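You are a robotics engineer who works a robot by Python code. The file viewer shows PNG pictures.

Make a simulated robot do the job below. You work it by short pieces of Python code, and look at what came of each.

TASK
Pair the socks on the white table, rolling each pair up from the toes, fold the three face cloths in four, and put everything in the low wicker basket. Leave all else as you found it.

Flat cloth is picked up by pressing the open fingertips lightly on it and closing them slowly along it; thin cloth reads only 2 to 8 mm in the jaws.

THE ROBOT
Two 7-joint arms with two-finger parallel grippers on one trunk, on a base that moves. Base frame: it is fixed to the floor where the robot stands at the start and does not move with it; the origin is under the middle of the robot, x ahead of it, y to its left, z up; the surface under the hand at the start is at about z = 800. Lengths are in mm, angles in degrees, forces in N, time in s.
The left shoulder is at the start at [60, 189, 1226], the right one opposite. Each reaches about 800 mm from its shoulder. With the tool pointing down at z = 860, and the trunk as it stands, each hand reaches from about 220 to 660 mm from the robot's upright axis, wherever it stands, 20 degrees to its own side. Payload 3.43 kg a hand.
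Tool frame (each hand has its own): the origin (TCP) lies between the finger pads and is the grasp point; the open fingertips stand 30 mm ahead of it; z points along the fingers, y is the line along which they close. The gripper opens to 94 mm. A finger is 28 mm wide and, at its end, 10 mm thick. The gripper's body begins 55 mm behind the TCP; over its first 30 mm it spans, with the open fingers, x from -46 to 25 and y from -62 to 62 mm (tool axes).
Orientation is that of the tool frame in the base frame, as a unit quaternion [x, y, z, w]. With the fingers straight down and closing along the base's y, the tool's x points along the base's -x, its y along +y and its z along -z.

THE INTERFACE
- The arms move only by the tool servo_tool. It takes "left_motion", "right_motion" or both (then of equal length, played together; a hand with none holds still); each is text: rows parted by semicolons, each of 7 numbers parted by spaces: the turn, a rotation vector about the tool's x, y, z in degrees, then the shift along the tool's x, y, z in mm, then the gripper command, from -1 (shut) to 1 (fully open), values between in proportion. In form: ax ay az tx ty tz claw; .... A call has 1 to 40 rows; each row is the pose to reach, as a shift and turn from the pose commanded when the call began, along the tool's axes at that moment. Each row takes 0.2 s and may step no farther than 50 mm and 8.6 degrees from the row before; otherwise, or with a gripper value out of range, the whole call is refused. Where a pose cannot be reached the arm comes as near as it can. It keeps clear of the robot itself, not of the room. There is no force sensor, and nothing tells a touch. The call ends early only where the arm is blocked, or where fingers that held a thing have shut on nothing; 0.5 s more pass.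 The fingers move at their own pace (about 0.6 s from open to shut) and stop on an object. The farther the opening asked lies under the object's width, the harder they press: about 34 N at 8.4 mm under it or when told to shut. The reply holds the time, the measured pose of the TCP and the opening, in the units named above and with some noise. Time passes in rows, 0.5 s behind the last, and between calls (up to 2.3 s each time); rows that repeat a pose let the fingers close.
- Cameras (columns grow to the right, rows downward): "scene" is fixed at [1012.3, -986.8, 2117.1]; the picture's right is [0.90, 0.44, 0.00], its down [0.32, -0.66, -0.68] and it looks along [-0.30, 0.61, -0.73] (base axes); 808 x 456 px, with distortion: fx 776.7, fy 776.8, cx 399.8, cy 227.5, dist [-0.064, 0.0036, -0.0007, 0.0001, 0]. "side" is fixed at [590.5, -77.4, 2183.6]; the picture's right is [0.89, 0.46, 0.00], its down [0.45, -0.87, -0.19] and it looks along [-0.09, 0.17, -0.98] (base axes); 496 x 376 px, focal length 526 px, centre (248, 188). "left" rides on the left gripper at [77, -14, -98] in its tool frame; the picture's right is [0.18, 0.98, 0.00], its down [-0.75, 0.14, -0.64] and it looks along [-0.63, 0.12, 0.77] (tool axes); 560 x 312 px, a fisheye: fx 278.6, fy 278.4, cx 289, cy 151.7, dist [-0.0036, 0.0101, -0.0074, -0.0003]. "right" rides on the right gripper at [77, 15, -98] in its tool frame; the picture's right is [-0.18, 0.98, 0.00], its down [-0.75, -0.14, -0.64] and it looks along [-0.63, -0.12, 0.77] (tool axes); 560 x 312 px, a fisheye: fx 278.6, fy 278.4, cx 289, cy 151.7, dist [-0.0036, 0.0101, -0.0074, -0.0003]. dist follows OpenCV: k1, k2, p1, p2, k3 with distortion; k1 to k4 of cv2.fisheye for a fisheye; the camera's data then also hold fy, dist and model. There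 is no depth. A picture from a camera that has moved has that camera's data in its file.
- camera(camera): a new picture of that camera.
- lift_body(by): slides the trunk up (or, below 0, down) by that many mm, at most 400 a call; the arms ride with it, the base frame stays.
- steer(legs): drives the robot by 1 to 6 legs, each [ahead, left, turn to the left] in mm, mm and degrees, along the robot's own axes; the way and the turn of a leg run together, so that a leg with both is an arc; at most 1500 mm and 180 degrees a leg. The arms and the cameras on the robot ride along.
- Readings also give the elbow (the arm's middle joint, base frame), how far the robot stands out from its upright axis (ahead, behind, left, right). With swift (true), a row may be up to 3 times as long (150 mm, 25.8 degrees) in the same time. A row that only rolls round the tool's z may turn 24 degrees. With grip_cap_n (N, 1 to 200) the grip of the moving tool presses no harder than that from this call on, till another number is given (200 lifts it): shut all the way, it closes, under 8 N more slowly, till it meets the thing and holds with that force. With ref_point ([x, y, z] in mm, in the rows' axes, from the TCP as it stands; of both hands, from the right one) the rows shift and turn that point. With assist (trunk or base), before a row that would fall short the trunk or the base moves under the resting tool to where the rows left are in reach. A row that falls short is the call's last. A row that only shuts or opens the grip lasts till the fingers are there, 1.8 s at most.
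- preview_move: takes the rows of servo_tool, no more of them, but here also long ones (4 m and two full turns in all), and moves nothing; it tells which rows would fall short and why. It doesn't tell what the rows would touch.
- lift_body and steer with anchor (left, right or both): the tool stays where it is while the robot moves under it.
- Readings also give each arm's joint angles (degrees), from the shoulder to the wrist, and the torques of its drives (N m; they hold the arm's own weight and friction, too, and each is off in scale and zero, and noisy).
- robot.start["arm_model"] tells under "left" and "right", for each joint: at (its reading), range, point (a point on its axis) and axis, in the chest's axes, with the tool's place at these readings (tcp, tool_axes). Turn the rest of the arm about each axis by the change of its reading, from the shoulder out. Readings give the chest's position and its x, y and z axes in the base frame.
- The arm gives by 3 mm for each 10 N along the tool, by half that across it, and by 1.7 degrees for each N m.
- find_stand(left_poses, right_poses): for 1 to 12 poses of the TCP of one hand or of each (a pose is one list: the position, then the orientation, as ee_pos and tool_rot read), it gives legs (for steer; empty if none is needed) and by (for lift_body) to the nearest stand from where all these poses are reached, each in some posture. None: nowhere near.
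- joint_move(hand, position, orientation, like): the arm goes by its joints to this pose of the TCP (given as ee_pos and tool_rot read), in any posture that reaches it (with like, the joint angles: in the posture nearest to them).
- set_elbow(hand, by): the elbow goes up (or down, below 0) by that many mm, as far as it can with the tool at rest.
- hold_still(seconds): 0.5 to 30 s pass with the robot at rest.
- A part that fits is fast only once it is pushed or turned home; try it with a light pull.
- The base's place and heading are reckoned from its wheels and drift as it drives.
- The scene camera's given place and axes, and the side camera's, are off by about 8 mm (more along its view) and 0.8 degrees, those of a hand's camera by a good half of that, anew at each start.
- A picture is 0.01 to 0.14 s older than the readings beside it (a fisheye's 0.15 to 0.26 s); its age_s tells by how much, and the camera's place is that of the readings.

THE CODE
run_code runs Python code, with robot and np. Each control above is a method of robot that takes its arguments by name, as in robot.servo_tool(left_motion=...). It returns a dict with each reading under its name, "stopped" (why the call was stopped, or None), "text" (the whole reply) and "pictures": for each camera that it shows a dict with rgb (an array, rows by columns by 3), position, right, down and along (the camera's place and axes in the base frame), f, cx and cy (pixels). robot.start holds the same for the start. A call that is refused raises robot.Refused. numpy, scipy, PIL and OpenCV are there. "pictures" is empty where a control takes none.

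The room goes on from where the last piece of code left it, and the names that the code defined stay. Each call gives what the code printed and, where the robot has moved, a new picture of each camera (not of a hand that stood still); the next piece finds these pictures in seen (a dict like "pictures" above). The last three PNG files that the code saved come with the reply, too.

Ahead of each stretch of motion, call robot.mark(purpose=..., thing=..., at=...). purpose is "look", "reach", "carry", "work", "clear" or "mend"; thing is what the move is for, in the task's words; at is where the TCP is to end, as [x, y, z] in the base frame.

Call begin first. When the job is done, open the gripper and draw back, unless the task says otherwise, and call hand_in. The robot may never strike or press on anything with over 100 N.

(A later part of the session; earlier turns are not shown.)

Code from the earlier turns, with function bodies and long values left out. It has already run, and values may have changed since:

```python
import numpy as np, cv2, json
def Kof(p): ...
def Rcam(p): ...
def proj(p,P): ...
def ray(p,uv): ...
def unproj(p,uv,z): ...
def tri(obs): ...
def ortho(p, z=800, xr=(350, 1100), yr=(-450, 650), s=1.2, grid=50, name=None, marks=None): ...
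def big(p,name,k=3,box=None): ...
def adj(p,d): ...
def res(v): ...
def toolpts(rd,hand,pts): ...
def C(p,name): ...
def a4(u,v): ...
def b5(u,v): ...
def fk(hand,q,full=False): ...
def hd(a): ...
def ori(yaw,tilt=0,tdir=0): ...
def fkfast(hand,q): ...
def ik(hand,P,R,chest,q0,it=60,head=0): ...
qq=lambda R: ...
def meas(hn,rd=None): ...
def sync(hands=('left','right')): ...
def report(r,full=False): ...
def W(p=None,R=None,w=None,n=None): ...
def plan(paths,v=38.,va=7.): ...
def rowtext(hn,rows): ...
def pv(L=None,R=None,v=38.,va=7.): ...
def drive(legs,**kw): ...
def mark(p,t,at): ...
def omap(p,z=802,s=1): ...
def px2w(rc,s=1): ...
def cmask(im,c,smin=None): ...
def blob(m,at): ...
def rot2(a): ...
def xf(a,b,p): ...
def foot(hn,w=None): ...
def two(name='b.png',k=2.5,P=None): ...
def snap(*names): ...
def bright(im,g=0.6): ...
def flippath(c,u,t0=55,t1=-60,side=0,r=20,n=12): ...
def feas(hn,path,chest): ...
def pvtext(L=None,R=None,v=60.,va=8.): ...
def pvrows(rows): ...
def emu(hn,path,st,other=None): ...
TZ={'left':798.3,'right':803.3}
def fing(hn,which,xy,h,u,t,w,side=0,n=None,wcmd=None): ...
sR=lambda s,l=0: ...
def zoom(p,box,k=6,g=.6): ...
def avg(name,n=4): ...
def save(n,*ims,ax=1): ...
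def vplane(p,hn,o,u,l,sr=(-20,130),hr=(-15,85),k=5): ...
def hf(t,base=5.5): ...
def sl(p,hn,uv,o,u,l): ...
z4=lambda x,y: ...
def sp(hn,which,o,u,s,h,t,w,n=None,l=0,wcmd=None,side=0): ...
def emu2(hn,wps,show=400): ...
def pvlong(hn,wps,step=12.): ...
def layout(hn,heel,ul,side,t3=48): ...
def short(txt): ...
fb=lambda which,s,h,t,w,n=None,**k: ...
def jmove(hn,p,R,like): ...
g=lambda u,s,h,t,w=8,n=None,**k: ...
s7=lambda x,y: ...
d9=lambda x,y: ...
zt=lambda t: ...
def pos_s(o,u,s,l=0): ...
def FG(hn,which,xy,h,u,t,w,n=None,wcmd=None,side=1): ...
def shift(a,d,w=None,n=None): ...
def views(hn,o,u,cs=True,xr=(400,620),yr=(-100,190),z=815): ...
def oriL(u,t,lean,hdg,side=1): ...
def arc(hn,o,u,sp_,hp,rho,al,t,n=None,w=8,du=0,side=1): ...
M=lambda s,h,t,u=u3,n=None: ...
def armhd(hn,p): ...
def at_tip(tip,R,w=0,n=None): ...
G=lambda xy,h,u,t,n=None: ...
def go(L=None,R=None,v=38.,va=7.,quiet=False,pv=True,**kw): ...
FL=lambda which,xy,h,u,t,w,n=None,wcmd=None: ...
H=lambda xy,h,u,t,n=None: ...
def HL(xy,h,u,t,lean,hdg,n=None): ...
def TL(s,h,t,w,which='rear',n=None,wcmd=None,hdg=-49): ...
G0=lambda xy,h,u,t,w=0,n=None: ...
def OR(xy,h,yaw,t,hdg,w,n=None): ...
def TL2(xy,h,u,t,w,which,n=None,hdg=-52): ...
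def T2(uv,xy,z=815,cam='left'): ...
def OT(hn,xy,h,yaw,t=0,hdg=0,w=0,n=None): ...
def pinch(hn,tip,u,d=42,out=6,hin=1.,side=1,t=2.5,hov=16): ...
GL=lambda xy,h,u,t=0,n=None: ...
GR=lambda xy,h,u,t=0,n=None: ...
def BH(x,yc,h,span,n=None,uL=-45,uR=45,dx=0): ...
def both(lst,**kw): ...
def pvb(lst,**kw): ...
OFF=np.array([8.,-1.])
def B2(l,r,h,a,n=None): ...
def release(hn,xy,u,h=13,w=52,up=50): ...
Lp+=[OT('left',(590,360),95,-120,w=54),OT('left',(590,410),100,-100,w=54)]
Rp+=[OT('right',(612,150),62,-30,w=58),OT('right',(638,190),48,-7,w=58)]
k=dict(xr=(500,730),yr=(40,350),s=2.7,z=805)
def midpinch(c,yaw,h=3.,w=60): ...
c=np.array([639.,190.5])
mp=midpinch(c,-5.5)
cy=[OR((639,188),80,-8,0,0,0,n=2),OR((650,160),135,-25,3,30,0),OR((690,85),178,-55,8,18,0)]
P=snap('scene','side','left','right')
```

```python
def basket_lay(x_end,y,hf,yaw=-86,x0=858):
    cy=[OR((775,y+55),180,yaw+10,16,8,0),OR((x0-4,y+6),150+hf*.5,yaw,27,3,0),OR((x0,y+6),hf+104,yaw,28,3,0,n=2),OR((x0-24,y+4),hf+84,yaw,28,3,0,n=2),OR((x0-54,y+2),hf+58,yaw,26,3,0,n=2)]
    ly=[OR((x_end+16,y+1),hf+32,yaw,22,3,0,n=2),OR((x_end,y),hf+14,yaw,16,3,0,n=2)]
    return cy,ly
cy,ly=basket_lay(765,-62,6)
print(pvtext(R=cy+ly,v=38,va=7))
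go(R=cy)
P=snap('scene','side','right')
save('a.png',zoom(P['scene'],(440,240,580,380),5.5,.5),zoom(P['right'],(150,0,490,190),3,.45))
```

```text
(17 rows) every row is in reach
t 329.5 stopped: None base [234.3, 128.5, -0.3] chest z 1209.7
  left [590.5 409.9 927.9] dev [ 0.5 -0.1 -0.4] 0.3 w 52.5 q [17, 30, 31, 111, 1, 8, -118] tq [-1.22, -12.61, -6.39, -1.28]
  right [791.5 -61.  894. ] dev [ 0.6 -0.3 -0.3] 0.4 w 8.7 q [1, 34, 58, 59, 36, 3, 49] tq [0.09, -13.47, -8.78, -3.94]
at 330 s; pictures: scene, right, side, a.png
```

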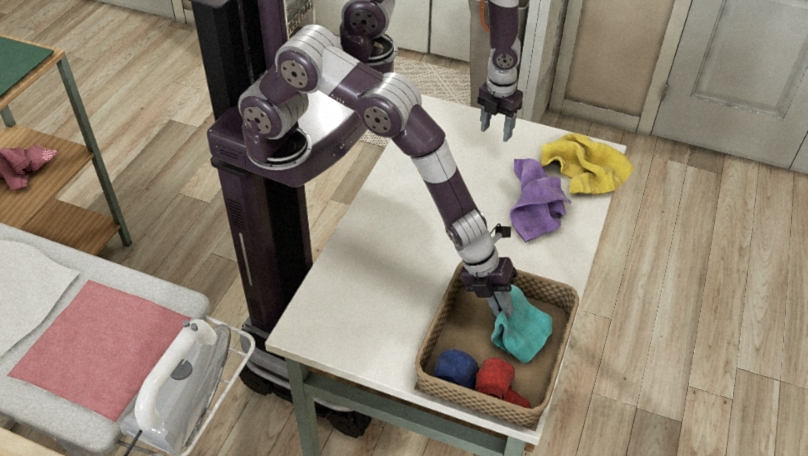

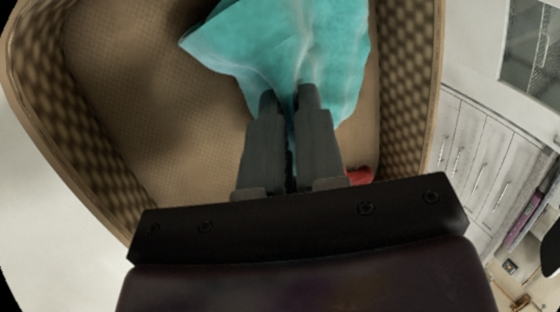

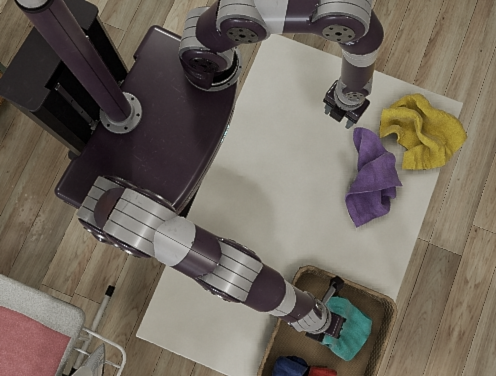

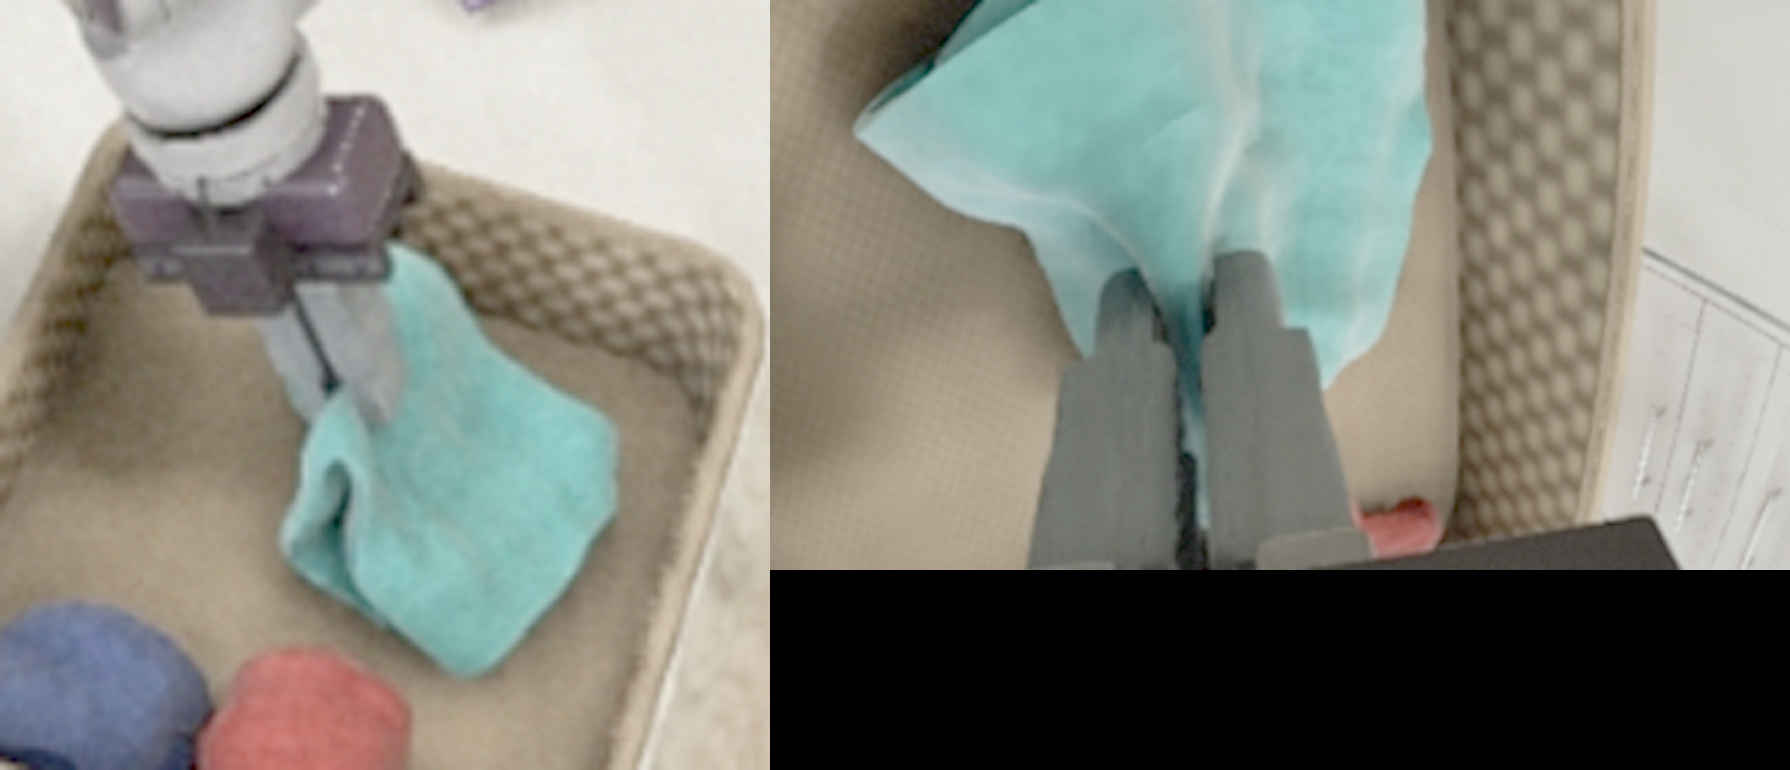

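```python
import inspect
mark('carry','teal face cloth',ly[-1]['p'])
r=go(R=ly)
P=snap('scene','side','right')
k=dict(xr=(620,980),yr=(-290,110),s=2.0)
save('a.png',bright(ortho(C(P['side'],'side'),z=820,**k),.6),bright(ortho(C(P['scene'],'scene'),z=820,**k),.6))
save('b.png',zoom(P['right'],(0,0,560,312),2,.6))
```

```text
t 330.9 stopped: None base [234.3, 128.5, -0.3] chest z 1209.8
  left [590.3 410.2 927.8] dev [ 0.3  0.2 -0.5] 0.3 w 52.5 q [17, 30, 31, 111, 1, 8, -118] tq [-1.95, -11.37, -6.54, -1.84]
  right [759.  -62.2 854.8] dev [2.3 0.2 2.7] 0.5 w 9.0 q [1, 52, 29, 80, 28, 3, 57] tq [0.32, -11.24, -5.22, -0.98]
at 331 s; pictures: scene, right, side, a.png, b.png
```

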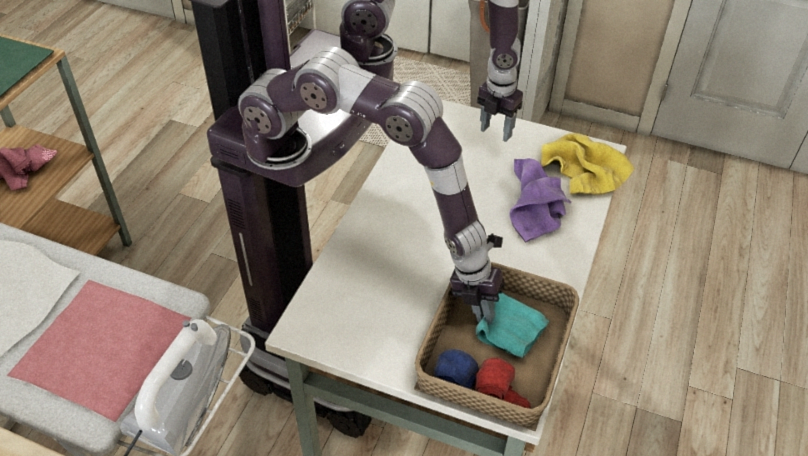

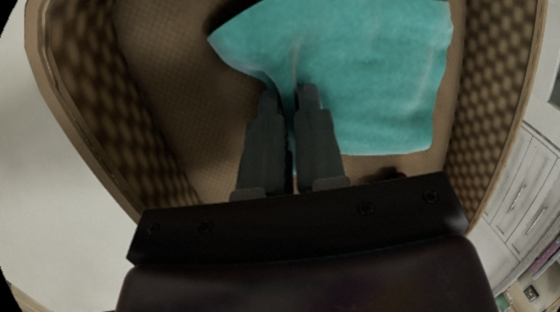

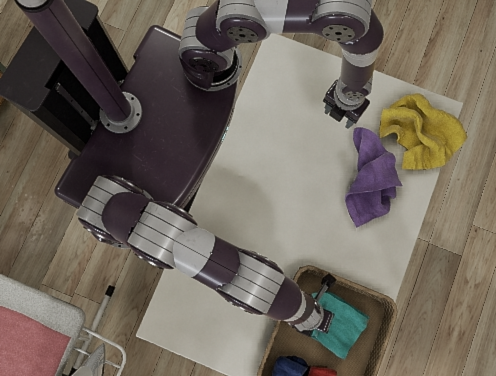

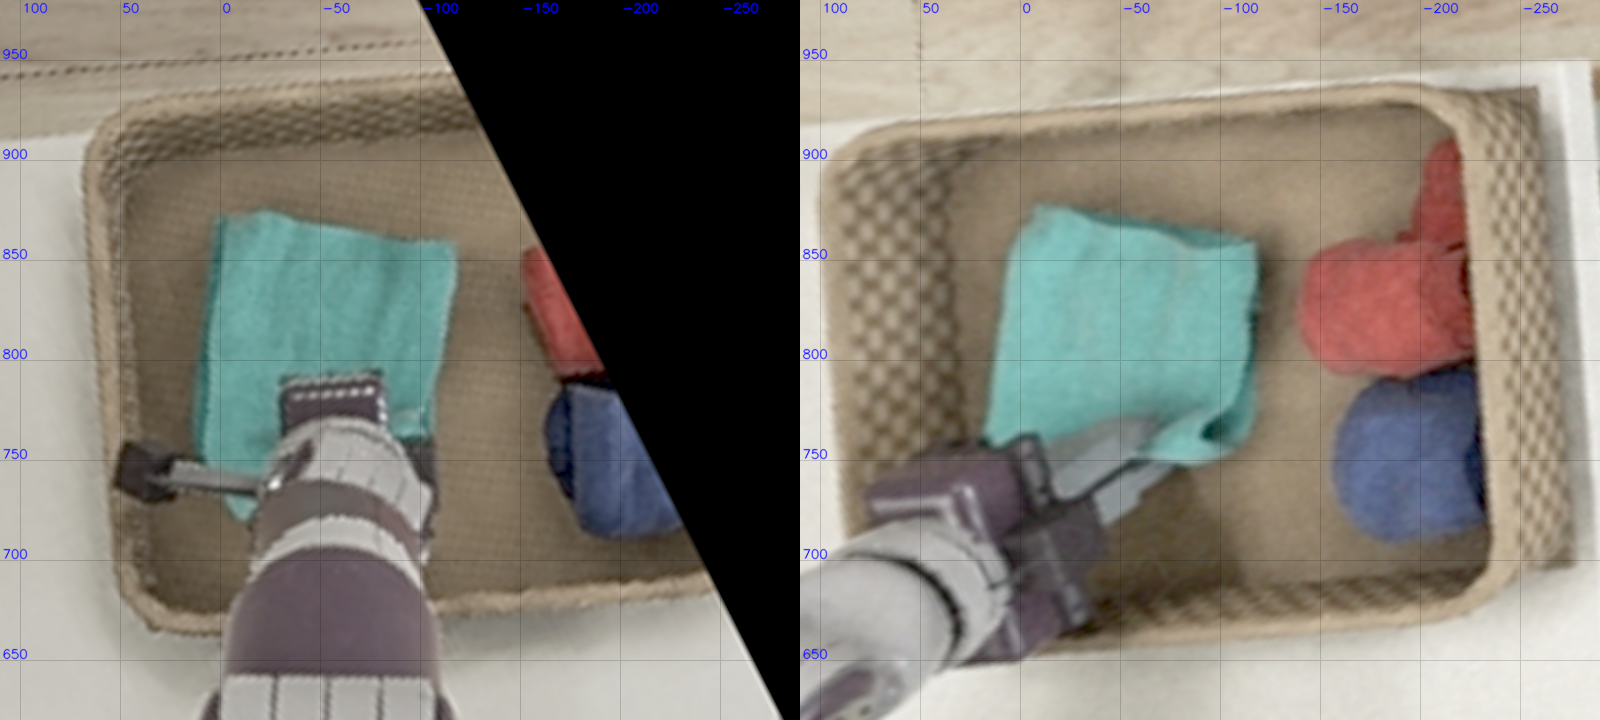

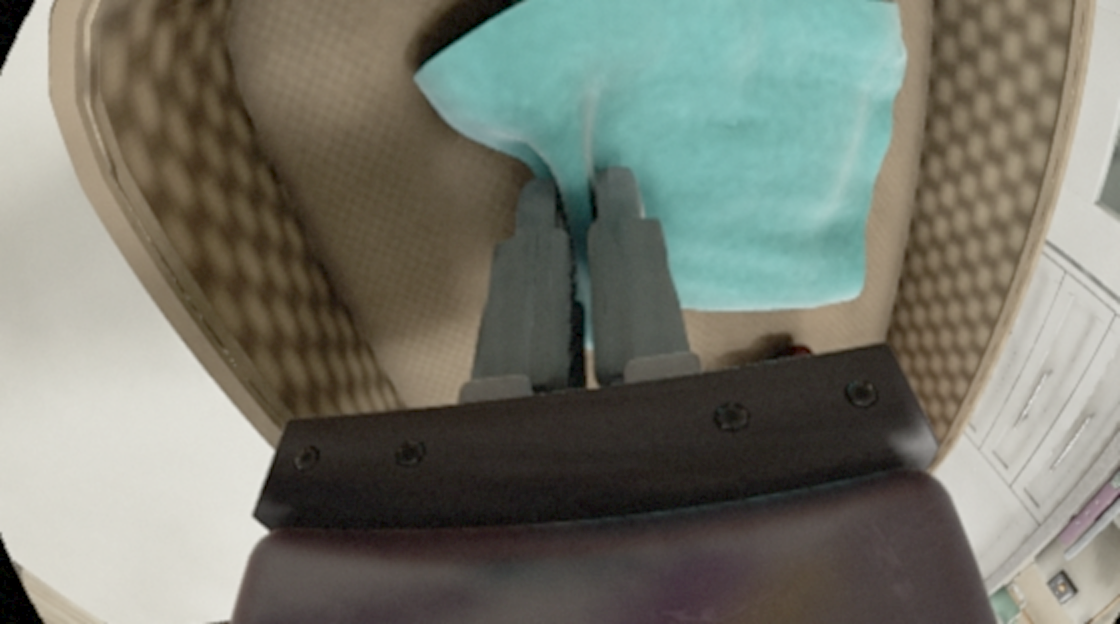

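```python
rel=[OR((765,-62),20,-86,15,3,5,n=1),OR((751,-63),20,-86,12,3,38,n=3),OR((744,-63),60,-86,12,3,42,n=2),OR((700,-50),130,-80,8,3,50)]
rel[0]['w']=0
mark('clear','teal face cloth',rel[-1]['p'])
r=go(R=rel)
P=snap('scene','side','right')
k=dict(xr=(620,980),yr=(-290,110),s=2.0)
save('a.png',bright(ortho(C(P['side'],'side'),z=820,**k),.6),bright(ortho(C(P['scene'],'scene'),z=820,**k),.6))
save('b.png',zoom(P['right'],(0,0,560,312),2,.6))
```

```text
t 333.4 stopped: None base [234.3, 128.5, -0.3] chest z 1209.7
  left [590.7 410.  927.8] dev [ 0.7  0.  -0.5] 0.3 w 52.5 q [17, 30, 31, 111, 1, 8, -118] tq [-1.65, -12.55, -6.34, -1.16]
  right [695.9 -50.3 962.7] dev [ 0.1 -0.1 -0.3] 0.3 w 50.5 q [-1, 40, 9, 110, 2, 12, 79] tq [0.67, -13.11, -7.26, -2.46]
at 333 s; pictures: scene, right, side, a.png, b.png
```

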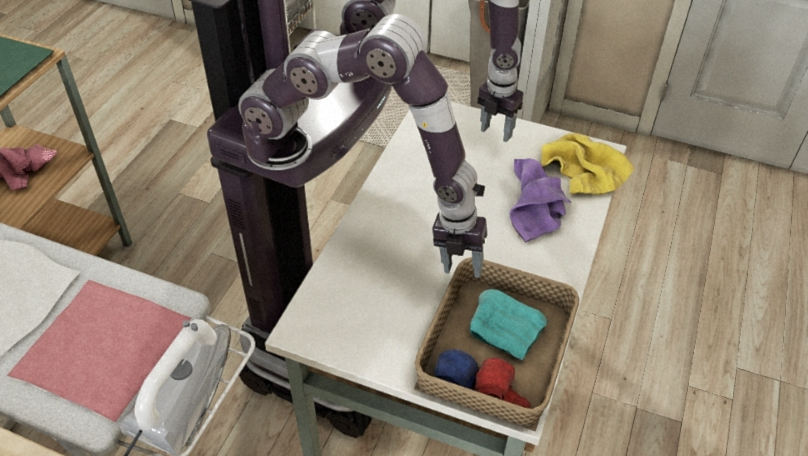

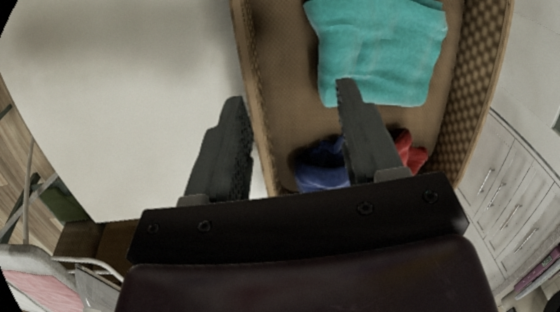

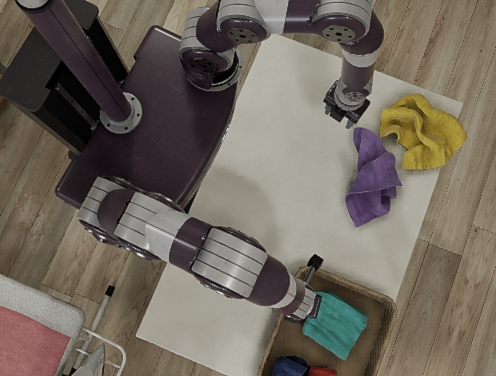

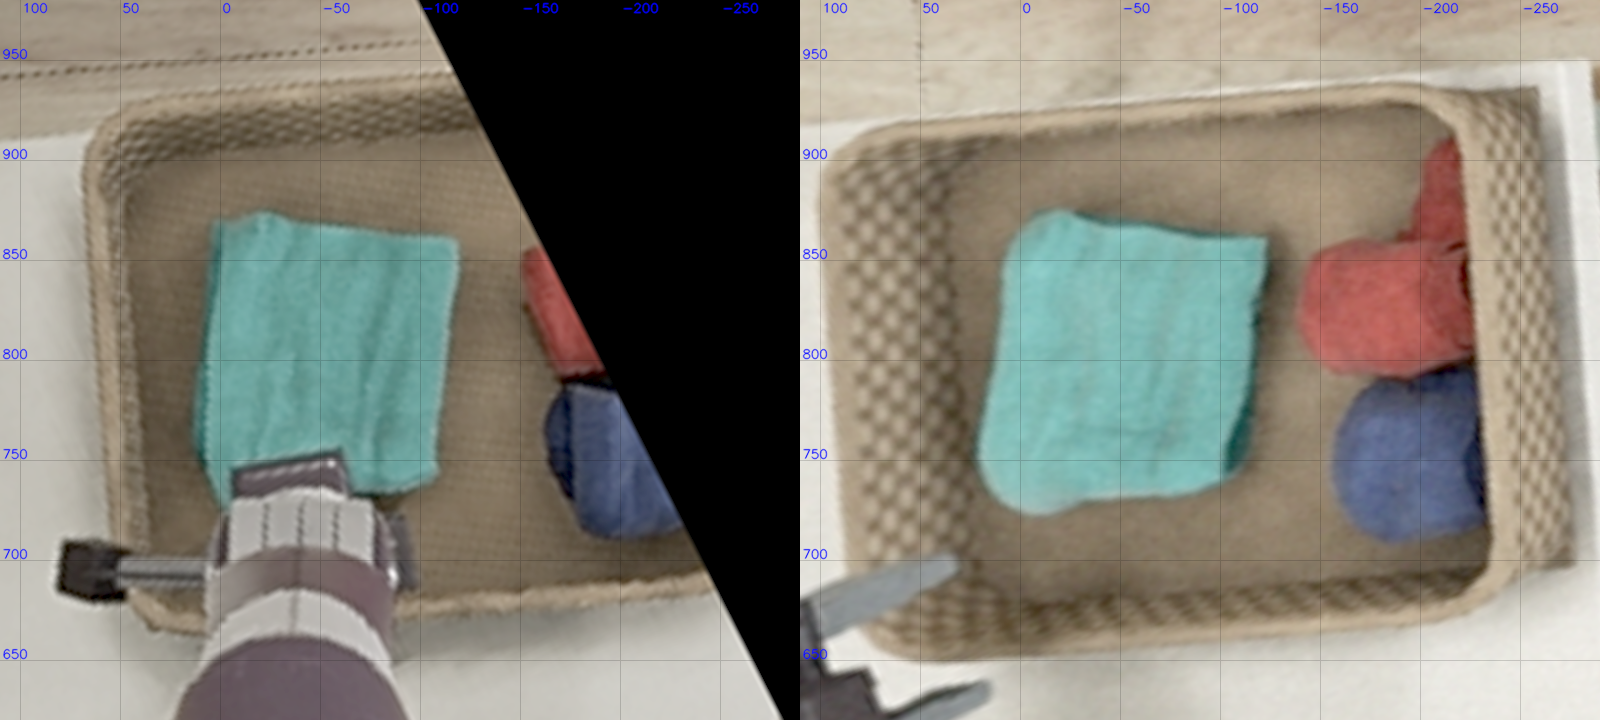

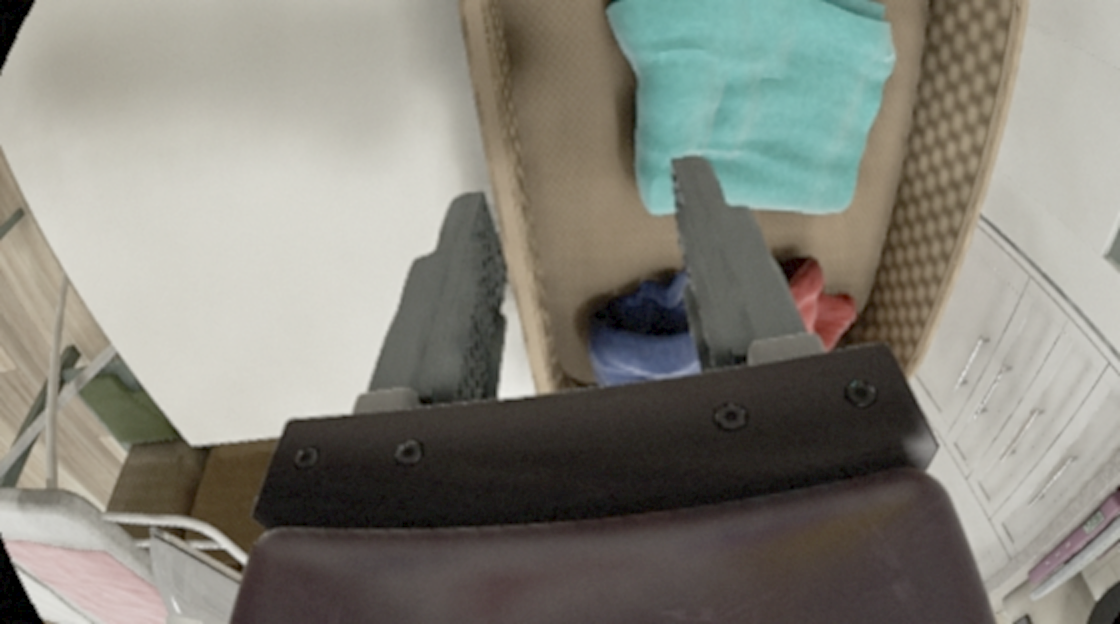

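```python
P={n:avg(n,6) for n in('scene','side','left')}
k=dict(xr=(580,940),yr=(170,600),s=1.9)
save('a.png',bright(ortho(C(P['side'],'side'),z=808,**k),.6),bright(ortho(C(P['scene'],'scene'),z=808,**k),.6))
save('b.png',zoom(P['left'],(0,0,560,312),2.5,.6))
save('c.png',zoom(P['side'],(325,85,480,235),5,.6),zoom(P['scene'],(495,120,645,250),5.5,.6))
```

```text
at 333 s; pictures: a.png, b.png, c.png
```

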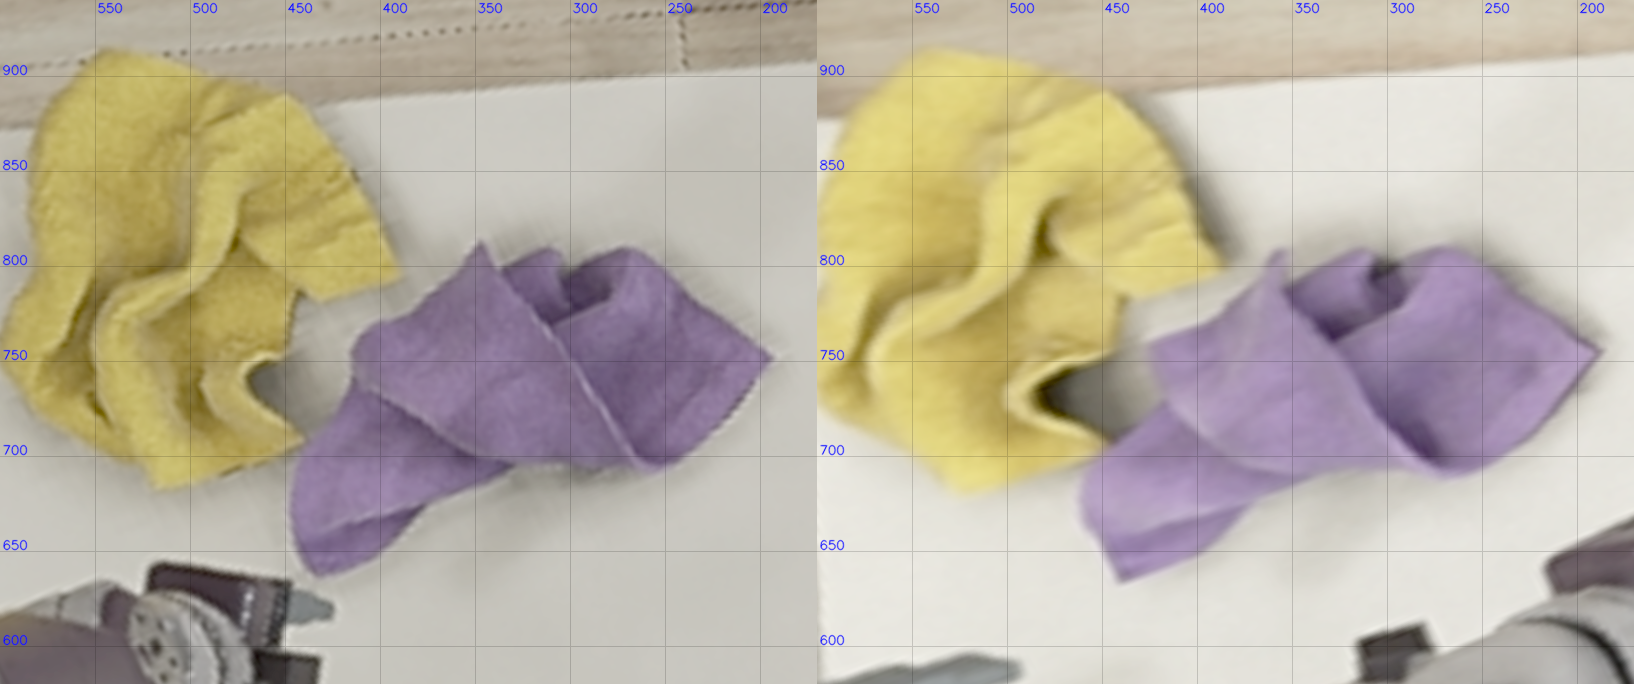

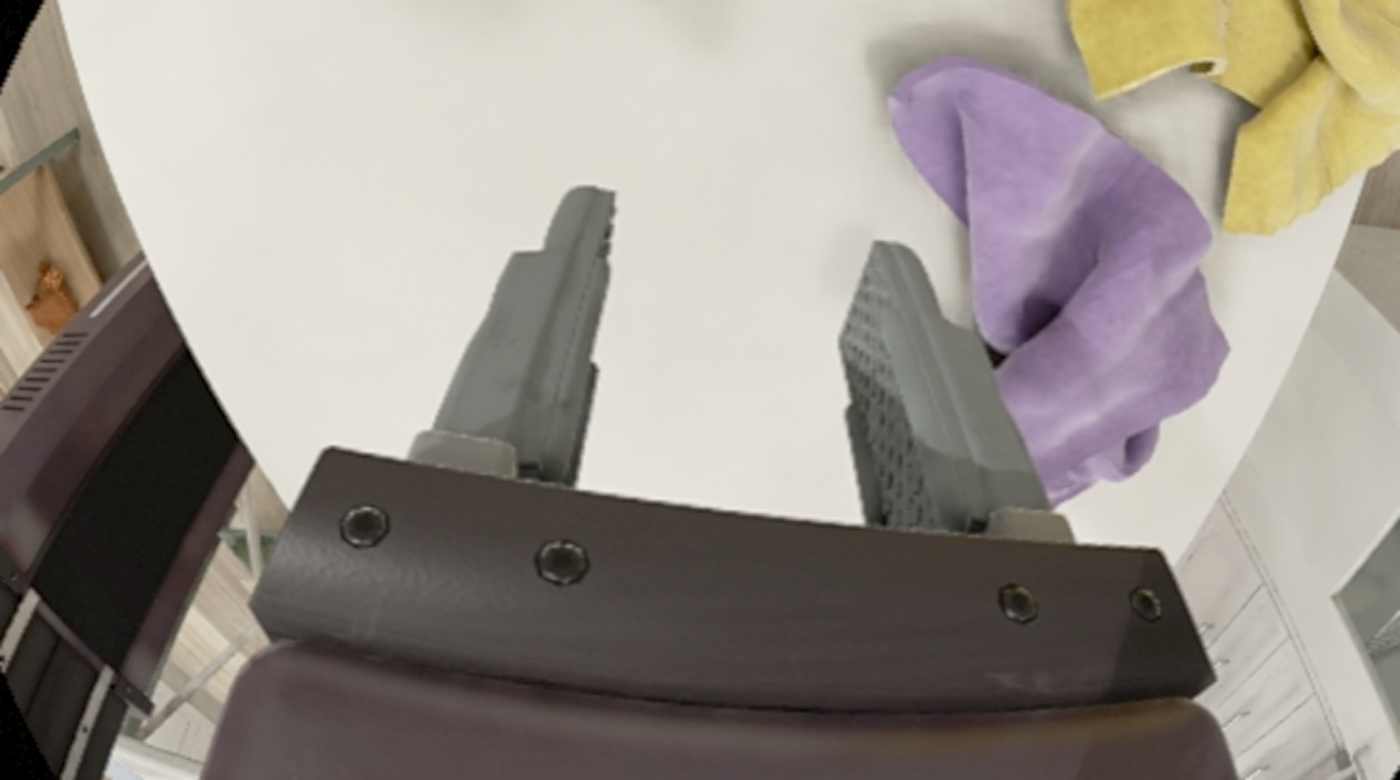

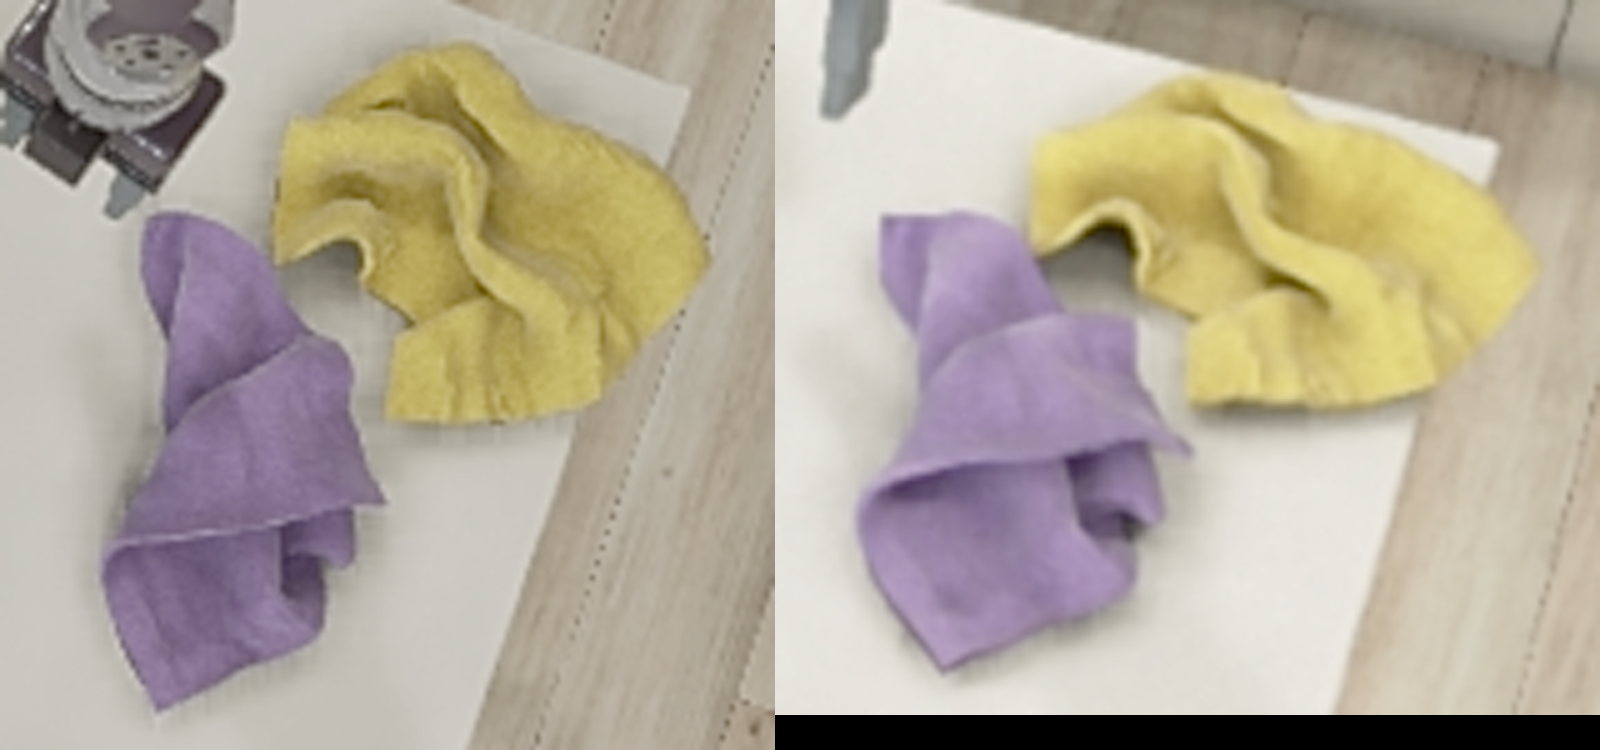

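```python
A=np.array([752,194.])+OFF; u=93
xy=pos_s(A,u,40)
path=[OR((735,110),115,-35,4,20,48),FG('right','front',xy,40,u,2.5,46)]
print(pvtext(R=path) if 'pvtext' in globals() else '')
mark('reach','purple face cloth',path[-1]['p'])
r=go(R=path)
P=snap('right')
save('a.png',zoom(P['right'],(100,0,500,230),2.6,.5),bright(ortho(P['right'],z=TZ['right']+3,xr=(680,860),yr=(130,330),s=3.3,grid=20,marks=foot('right')),.5))
```

```text
(11 rows) every row is in reach
t 336.6 stopped: None base [234.3, 128.5, -0.3] chest z 1209.9
  left [590.2 410.6 927.7] dev [ 0.2  0.6 -0.6] 0.3 w 52.5 q [17, 29, 31, 111, 1, 8, -118] tq [-1.5, -11.69, -6.3, -1.99]
  right [759.  208.7 872.4] dev [-0.2  0.   0.1] 0.1 w 47.6 q [-29, 78, -2, 60, 3, 43, 24] tq [0.93, -16.74, -9.44, -4.4]
at 337 s; pictures: scene, right, side, a.png
```

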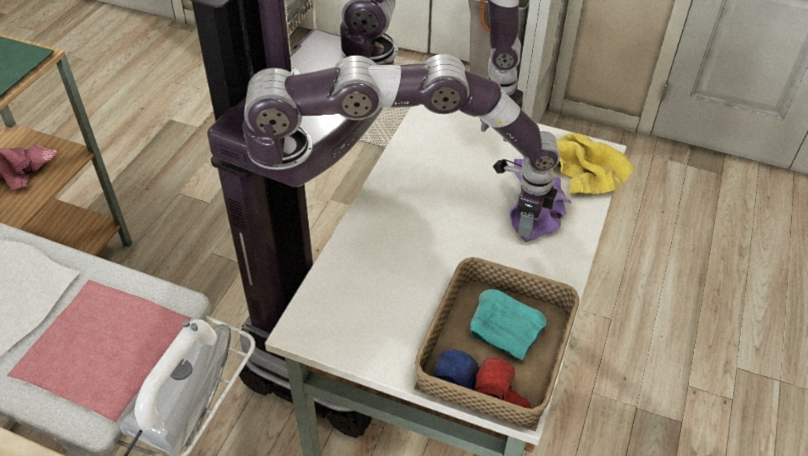

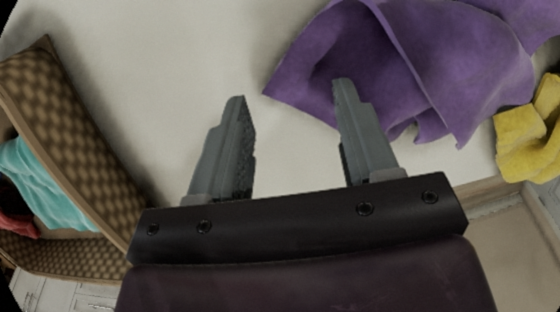

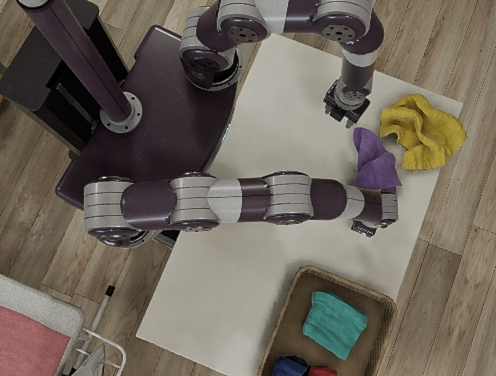

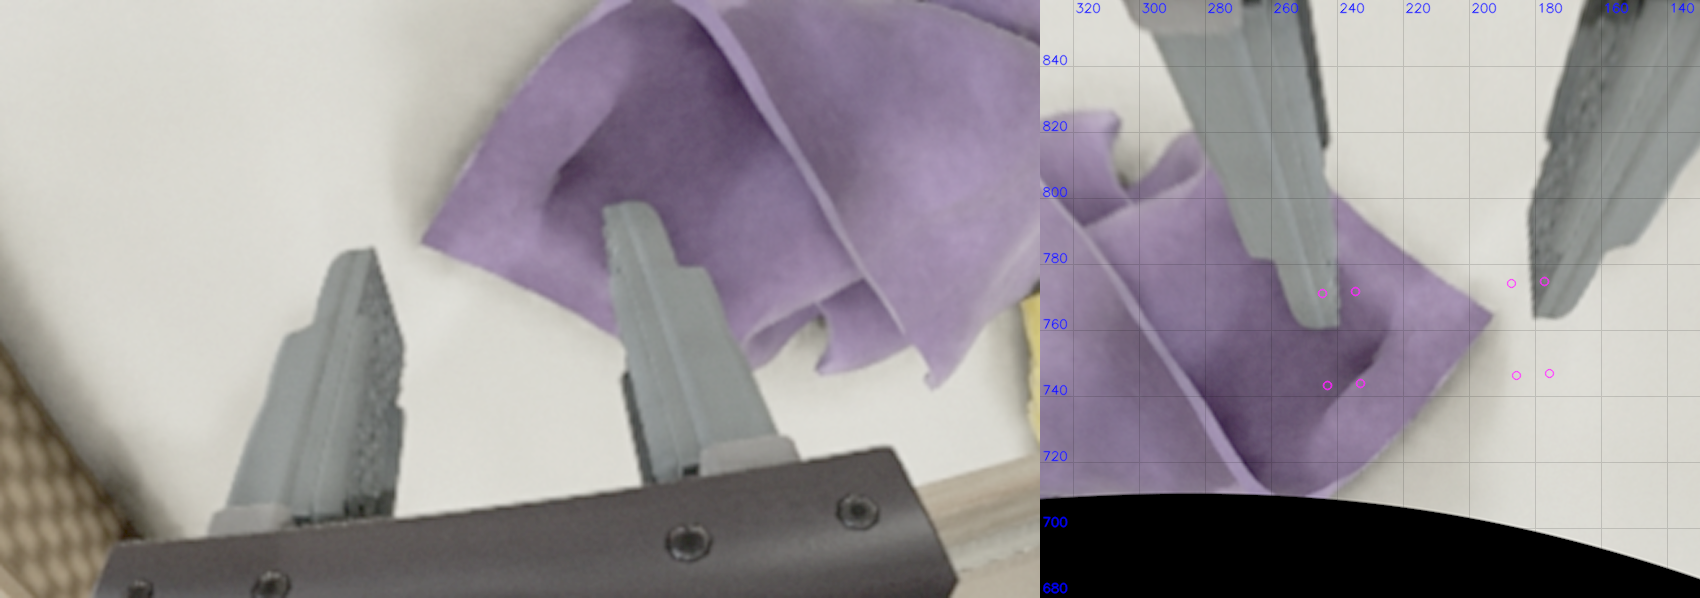

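```python
A=np.array([763.5,193.]); u=88
path=pinch('right',A,u,d=40,out=6,hin=1.4)
xy=pos_s(A,u,40)
mark('reach','purple face cloth',path[-1]['p'])
r=go(R=path,grip_cap_n=12)
P=snap('right')
save('a.png',zoom(P['right'],(100,0,500,230),2.6,.5))
```

```text
t 340.6 stopped: None base [234.3, 128.5, -0.3] chest z 1209.8
  left [590.2 410.6 927.8] dev [ 0.2  0.6 -0.5] 0.3 w 52.5 q [17, 30, 31, 111, 1, 8, -118] tq [-0.94, -11.71, -6.71, -1.71]
  right [767.  231.1 837.3] dev [2.2 1.4 3.5] 0.2 w 4.1 q [-31, 89, -5, 46, 3, 48, 30] tq [0.78, -13.08, -5.52, -2.39]
at 341 s; pictures: scene, right, side, a.png
```

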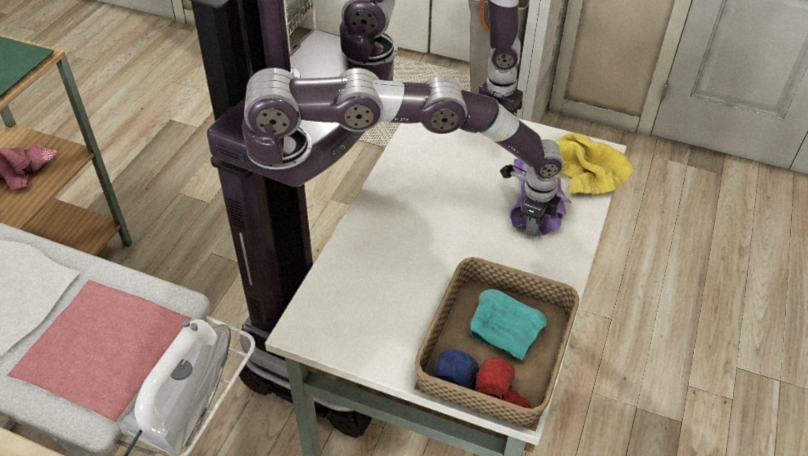

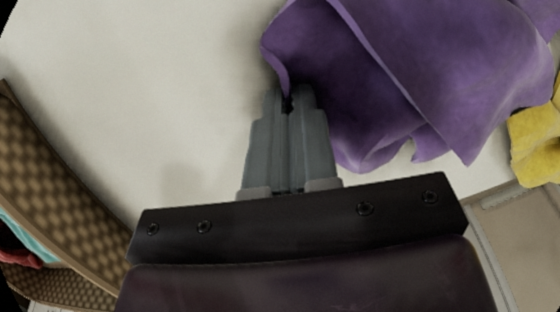

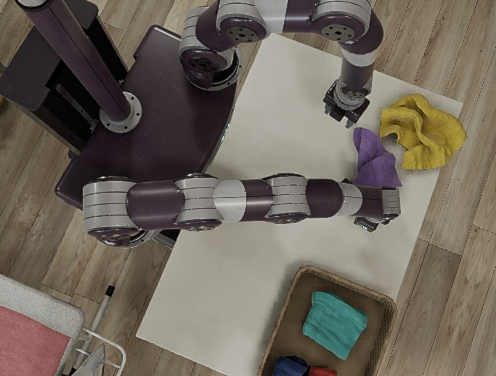

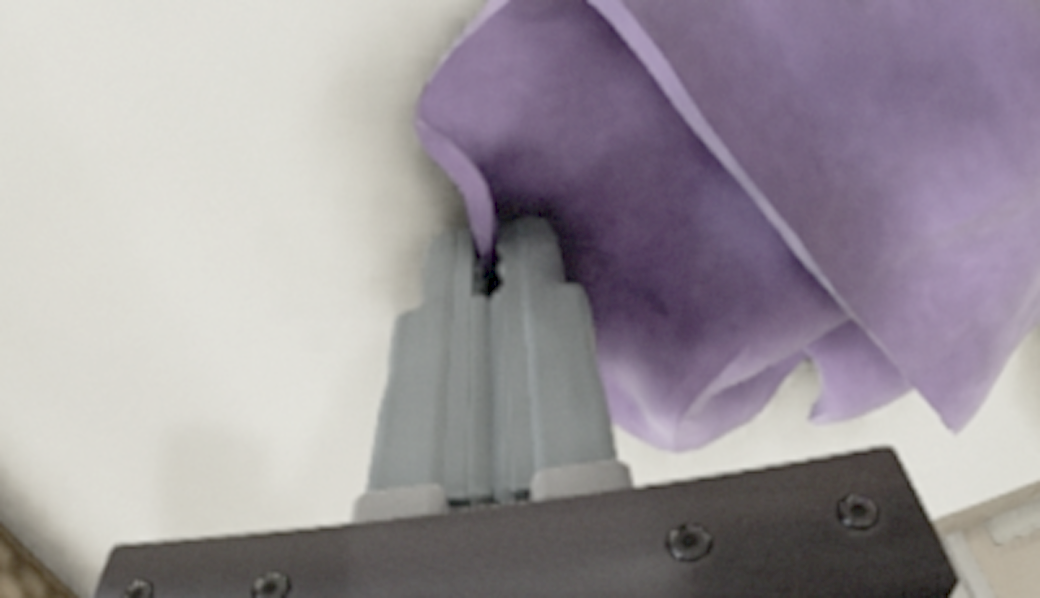

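```python
def GRt(xy,h,u,t=0,hdg=35,n=None): return OR(xy,h,u+270,t,hdg,0,n)
lift=[GRt((750,225),50,84,2),GRt((700,225),170,72,10),GRt((660,225),290,60,24)]
print(pvtext(R=lift))
mark('work','purple face cloth',lift[-1]['p'])
r=go(R=lift,v=42)
P=snap('scene','side','right','left')
save('a.png',zoom(P['scene'],(420,40,660,260),3.5,.6),zoom(P['side'],(270,70,480,280),3.6,.6))
save('b.png',zoom(P['left'],(0,0,560,312),1.5,.6),zoom(P['right'],(0,0,560,312),1.5,.6))
```

```text
(8 rows) every row is in reach
t 343.0 stopped: None base [234.3, 128.5, -0.3] chest z 1209.7
  left [590.3 410.6 927.8] dev [ 0.3  0.6 -0.5] 0.3 w 52.5 q [17, 30, 31, 111, 1, 8, -118] tq [-1.98, -11.07, -6.7, -1.85]
  right [ 650.2  218.6 1121.3] dev [0.2 0.6 0.6] 0.2 w 4.1 q [-38, 20, 7, 110, -4, 19, 72] tq [0.67, -10.47, -8.02, -5.0]
at 343 s; pictures: scene, right, side, a.png, b.png
```

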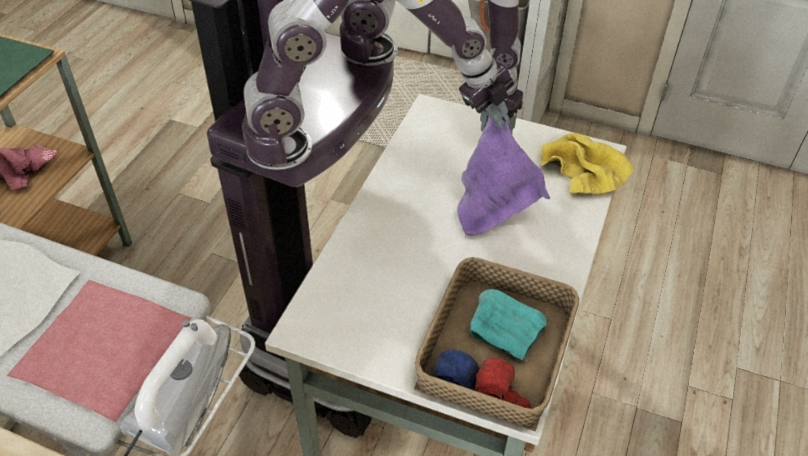

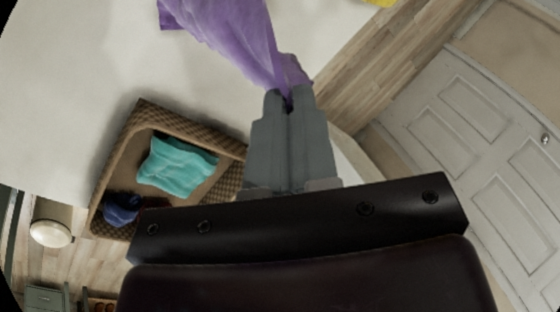

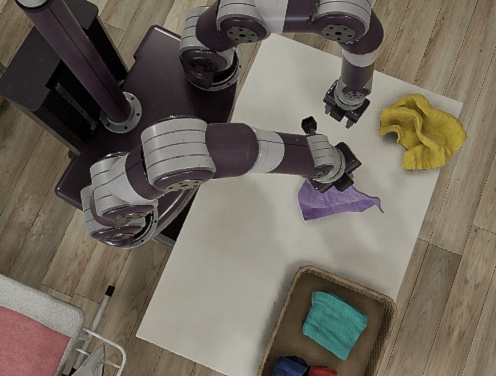

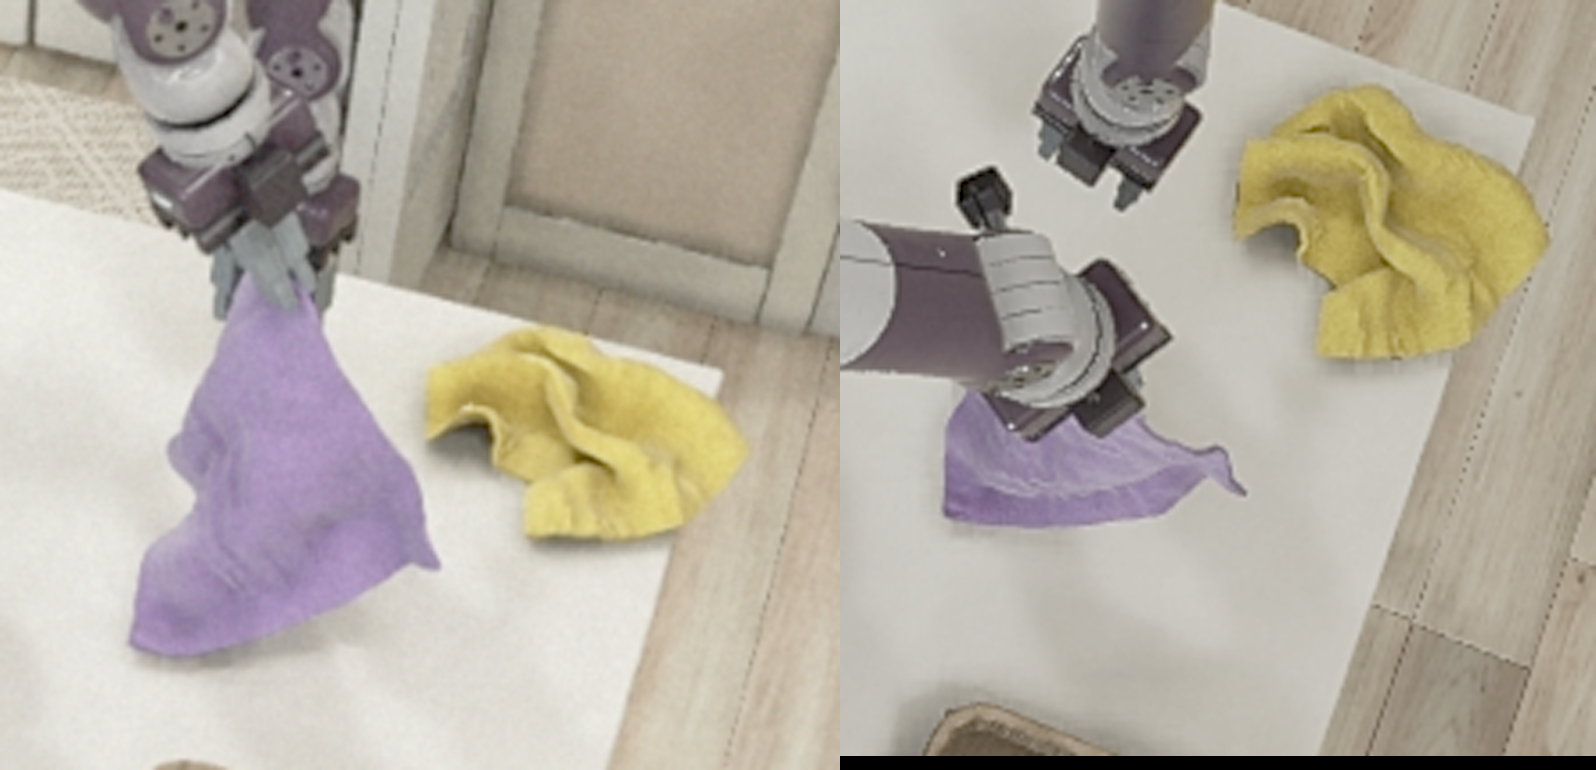

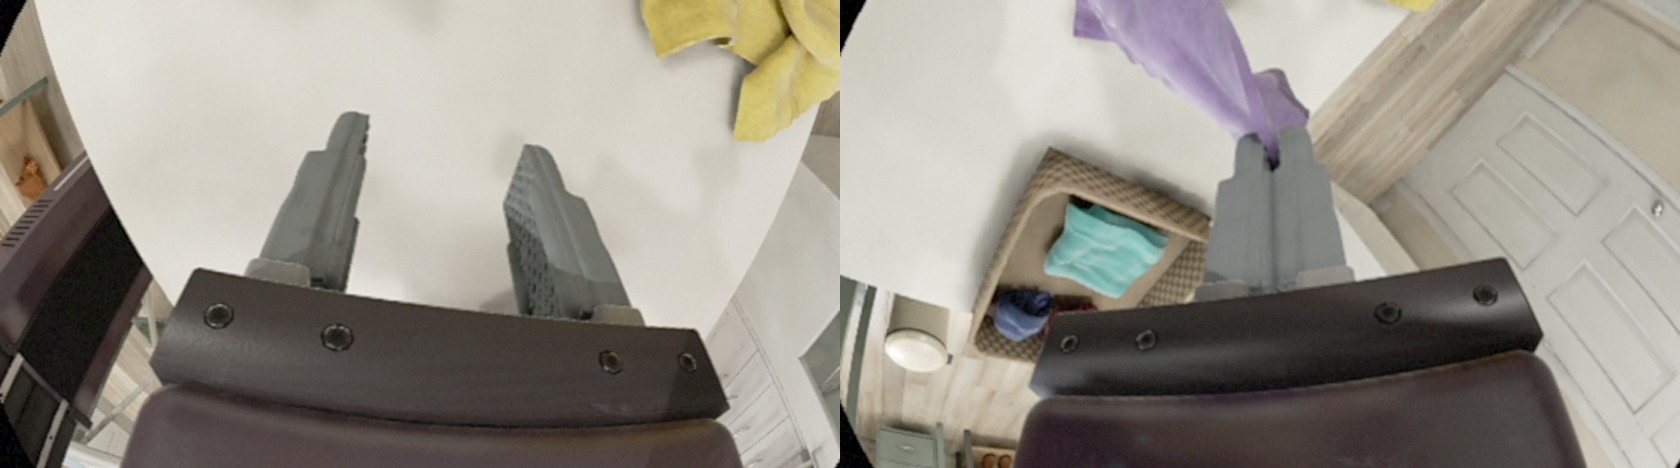

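```python
P=snap('scene','side')
save('a.png',zoom(P['scene'],(440,110,570,250),5.5,.6),zoom(P['side'],(280,140,410,250),6,.6))
```

```text
at 346 s; pictures: a.png
```

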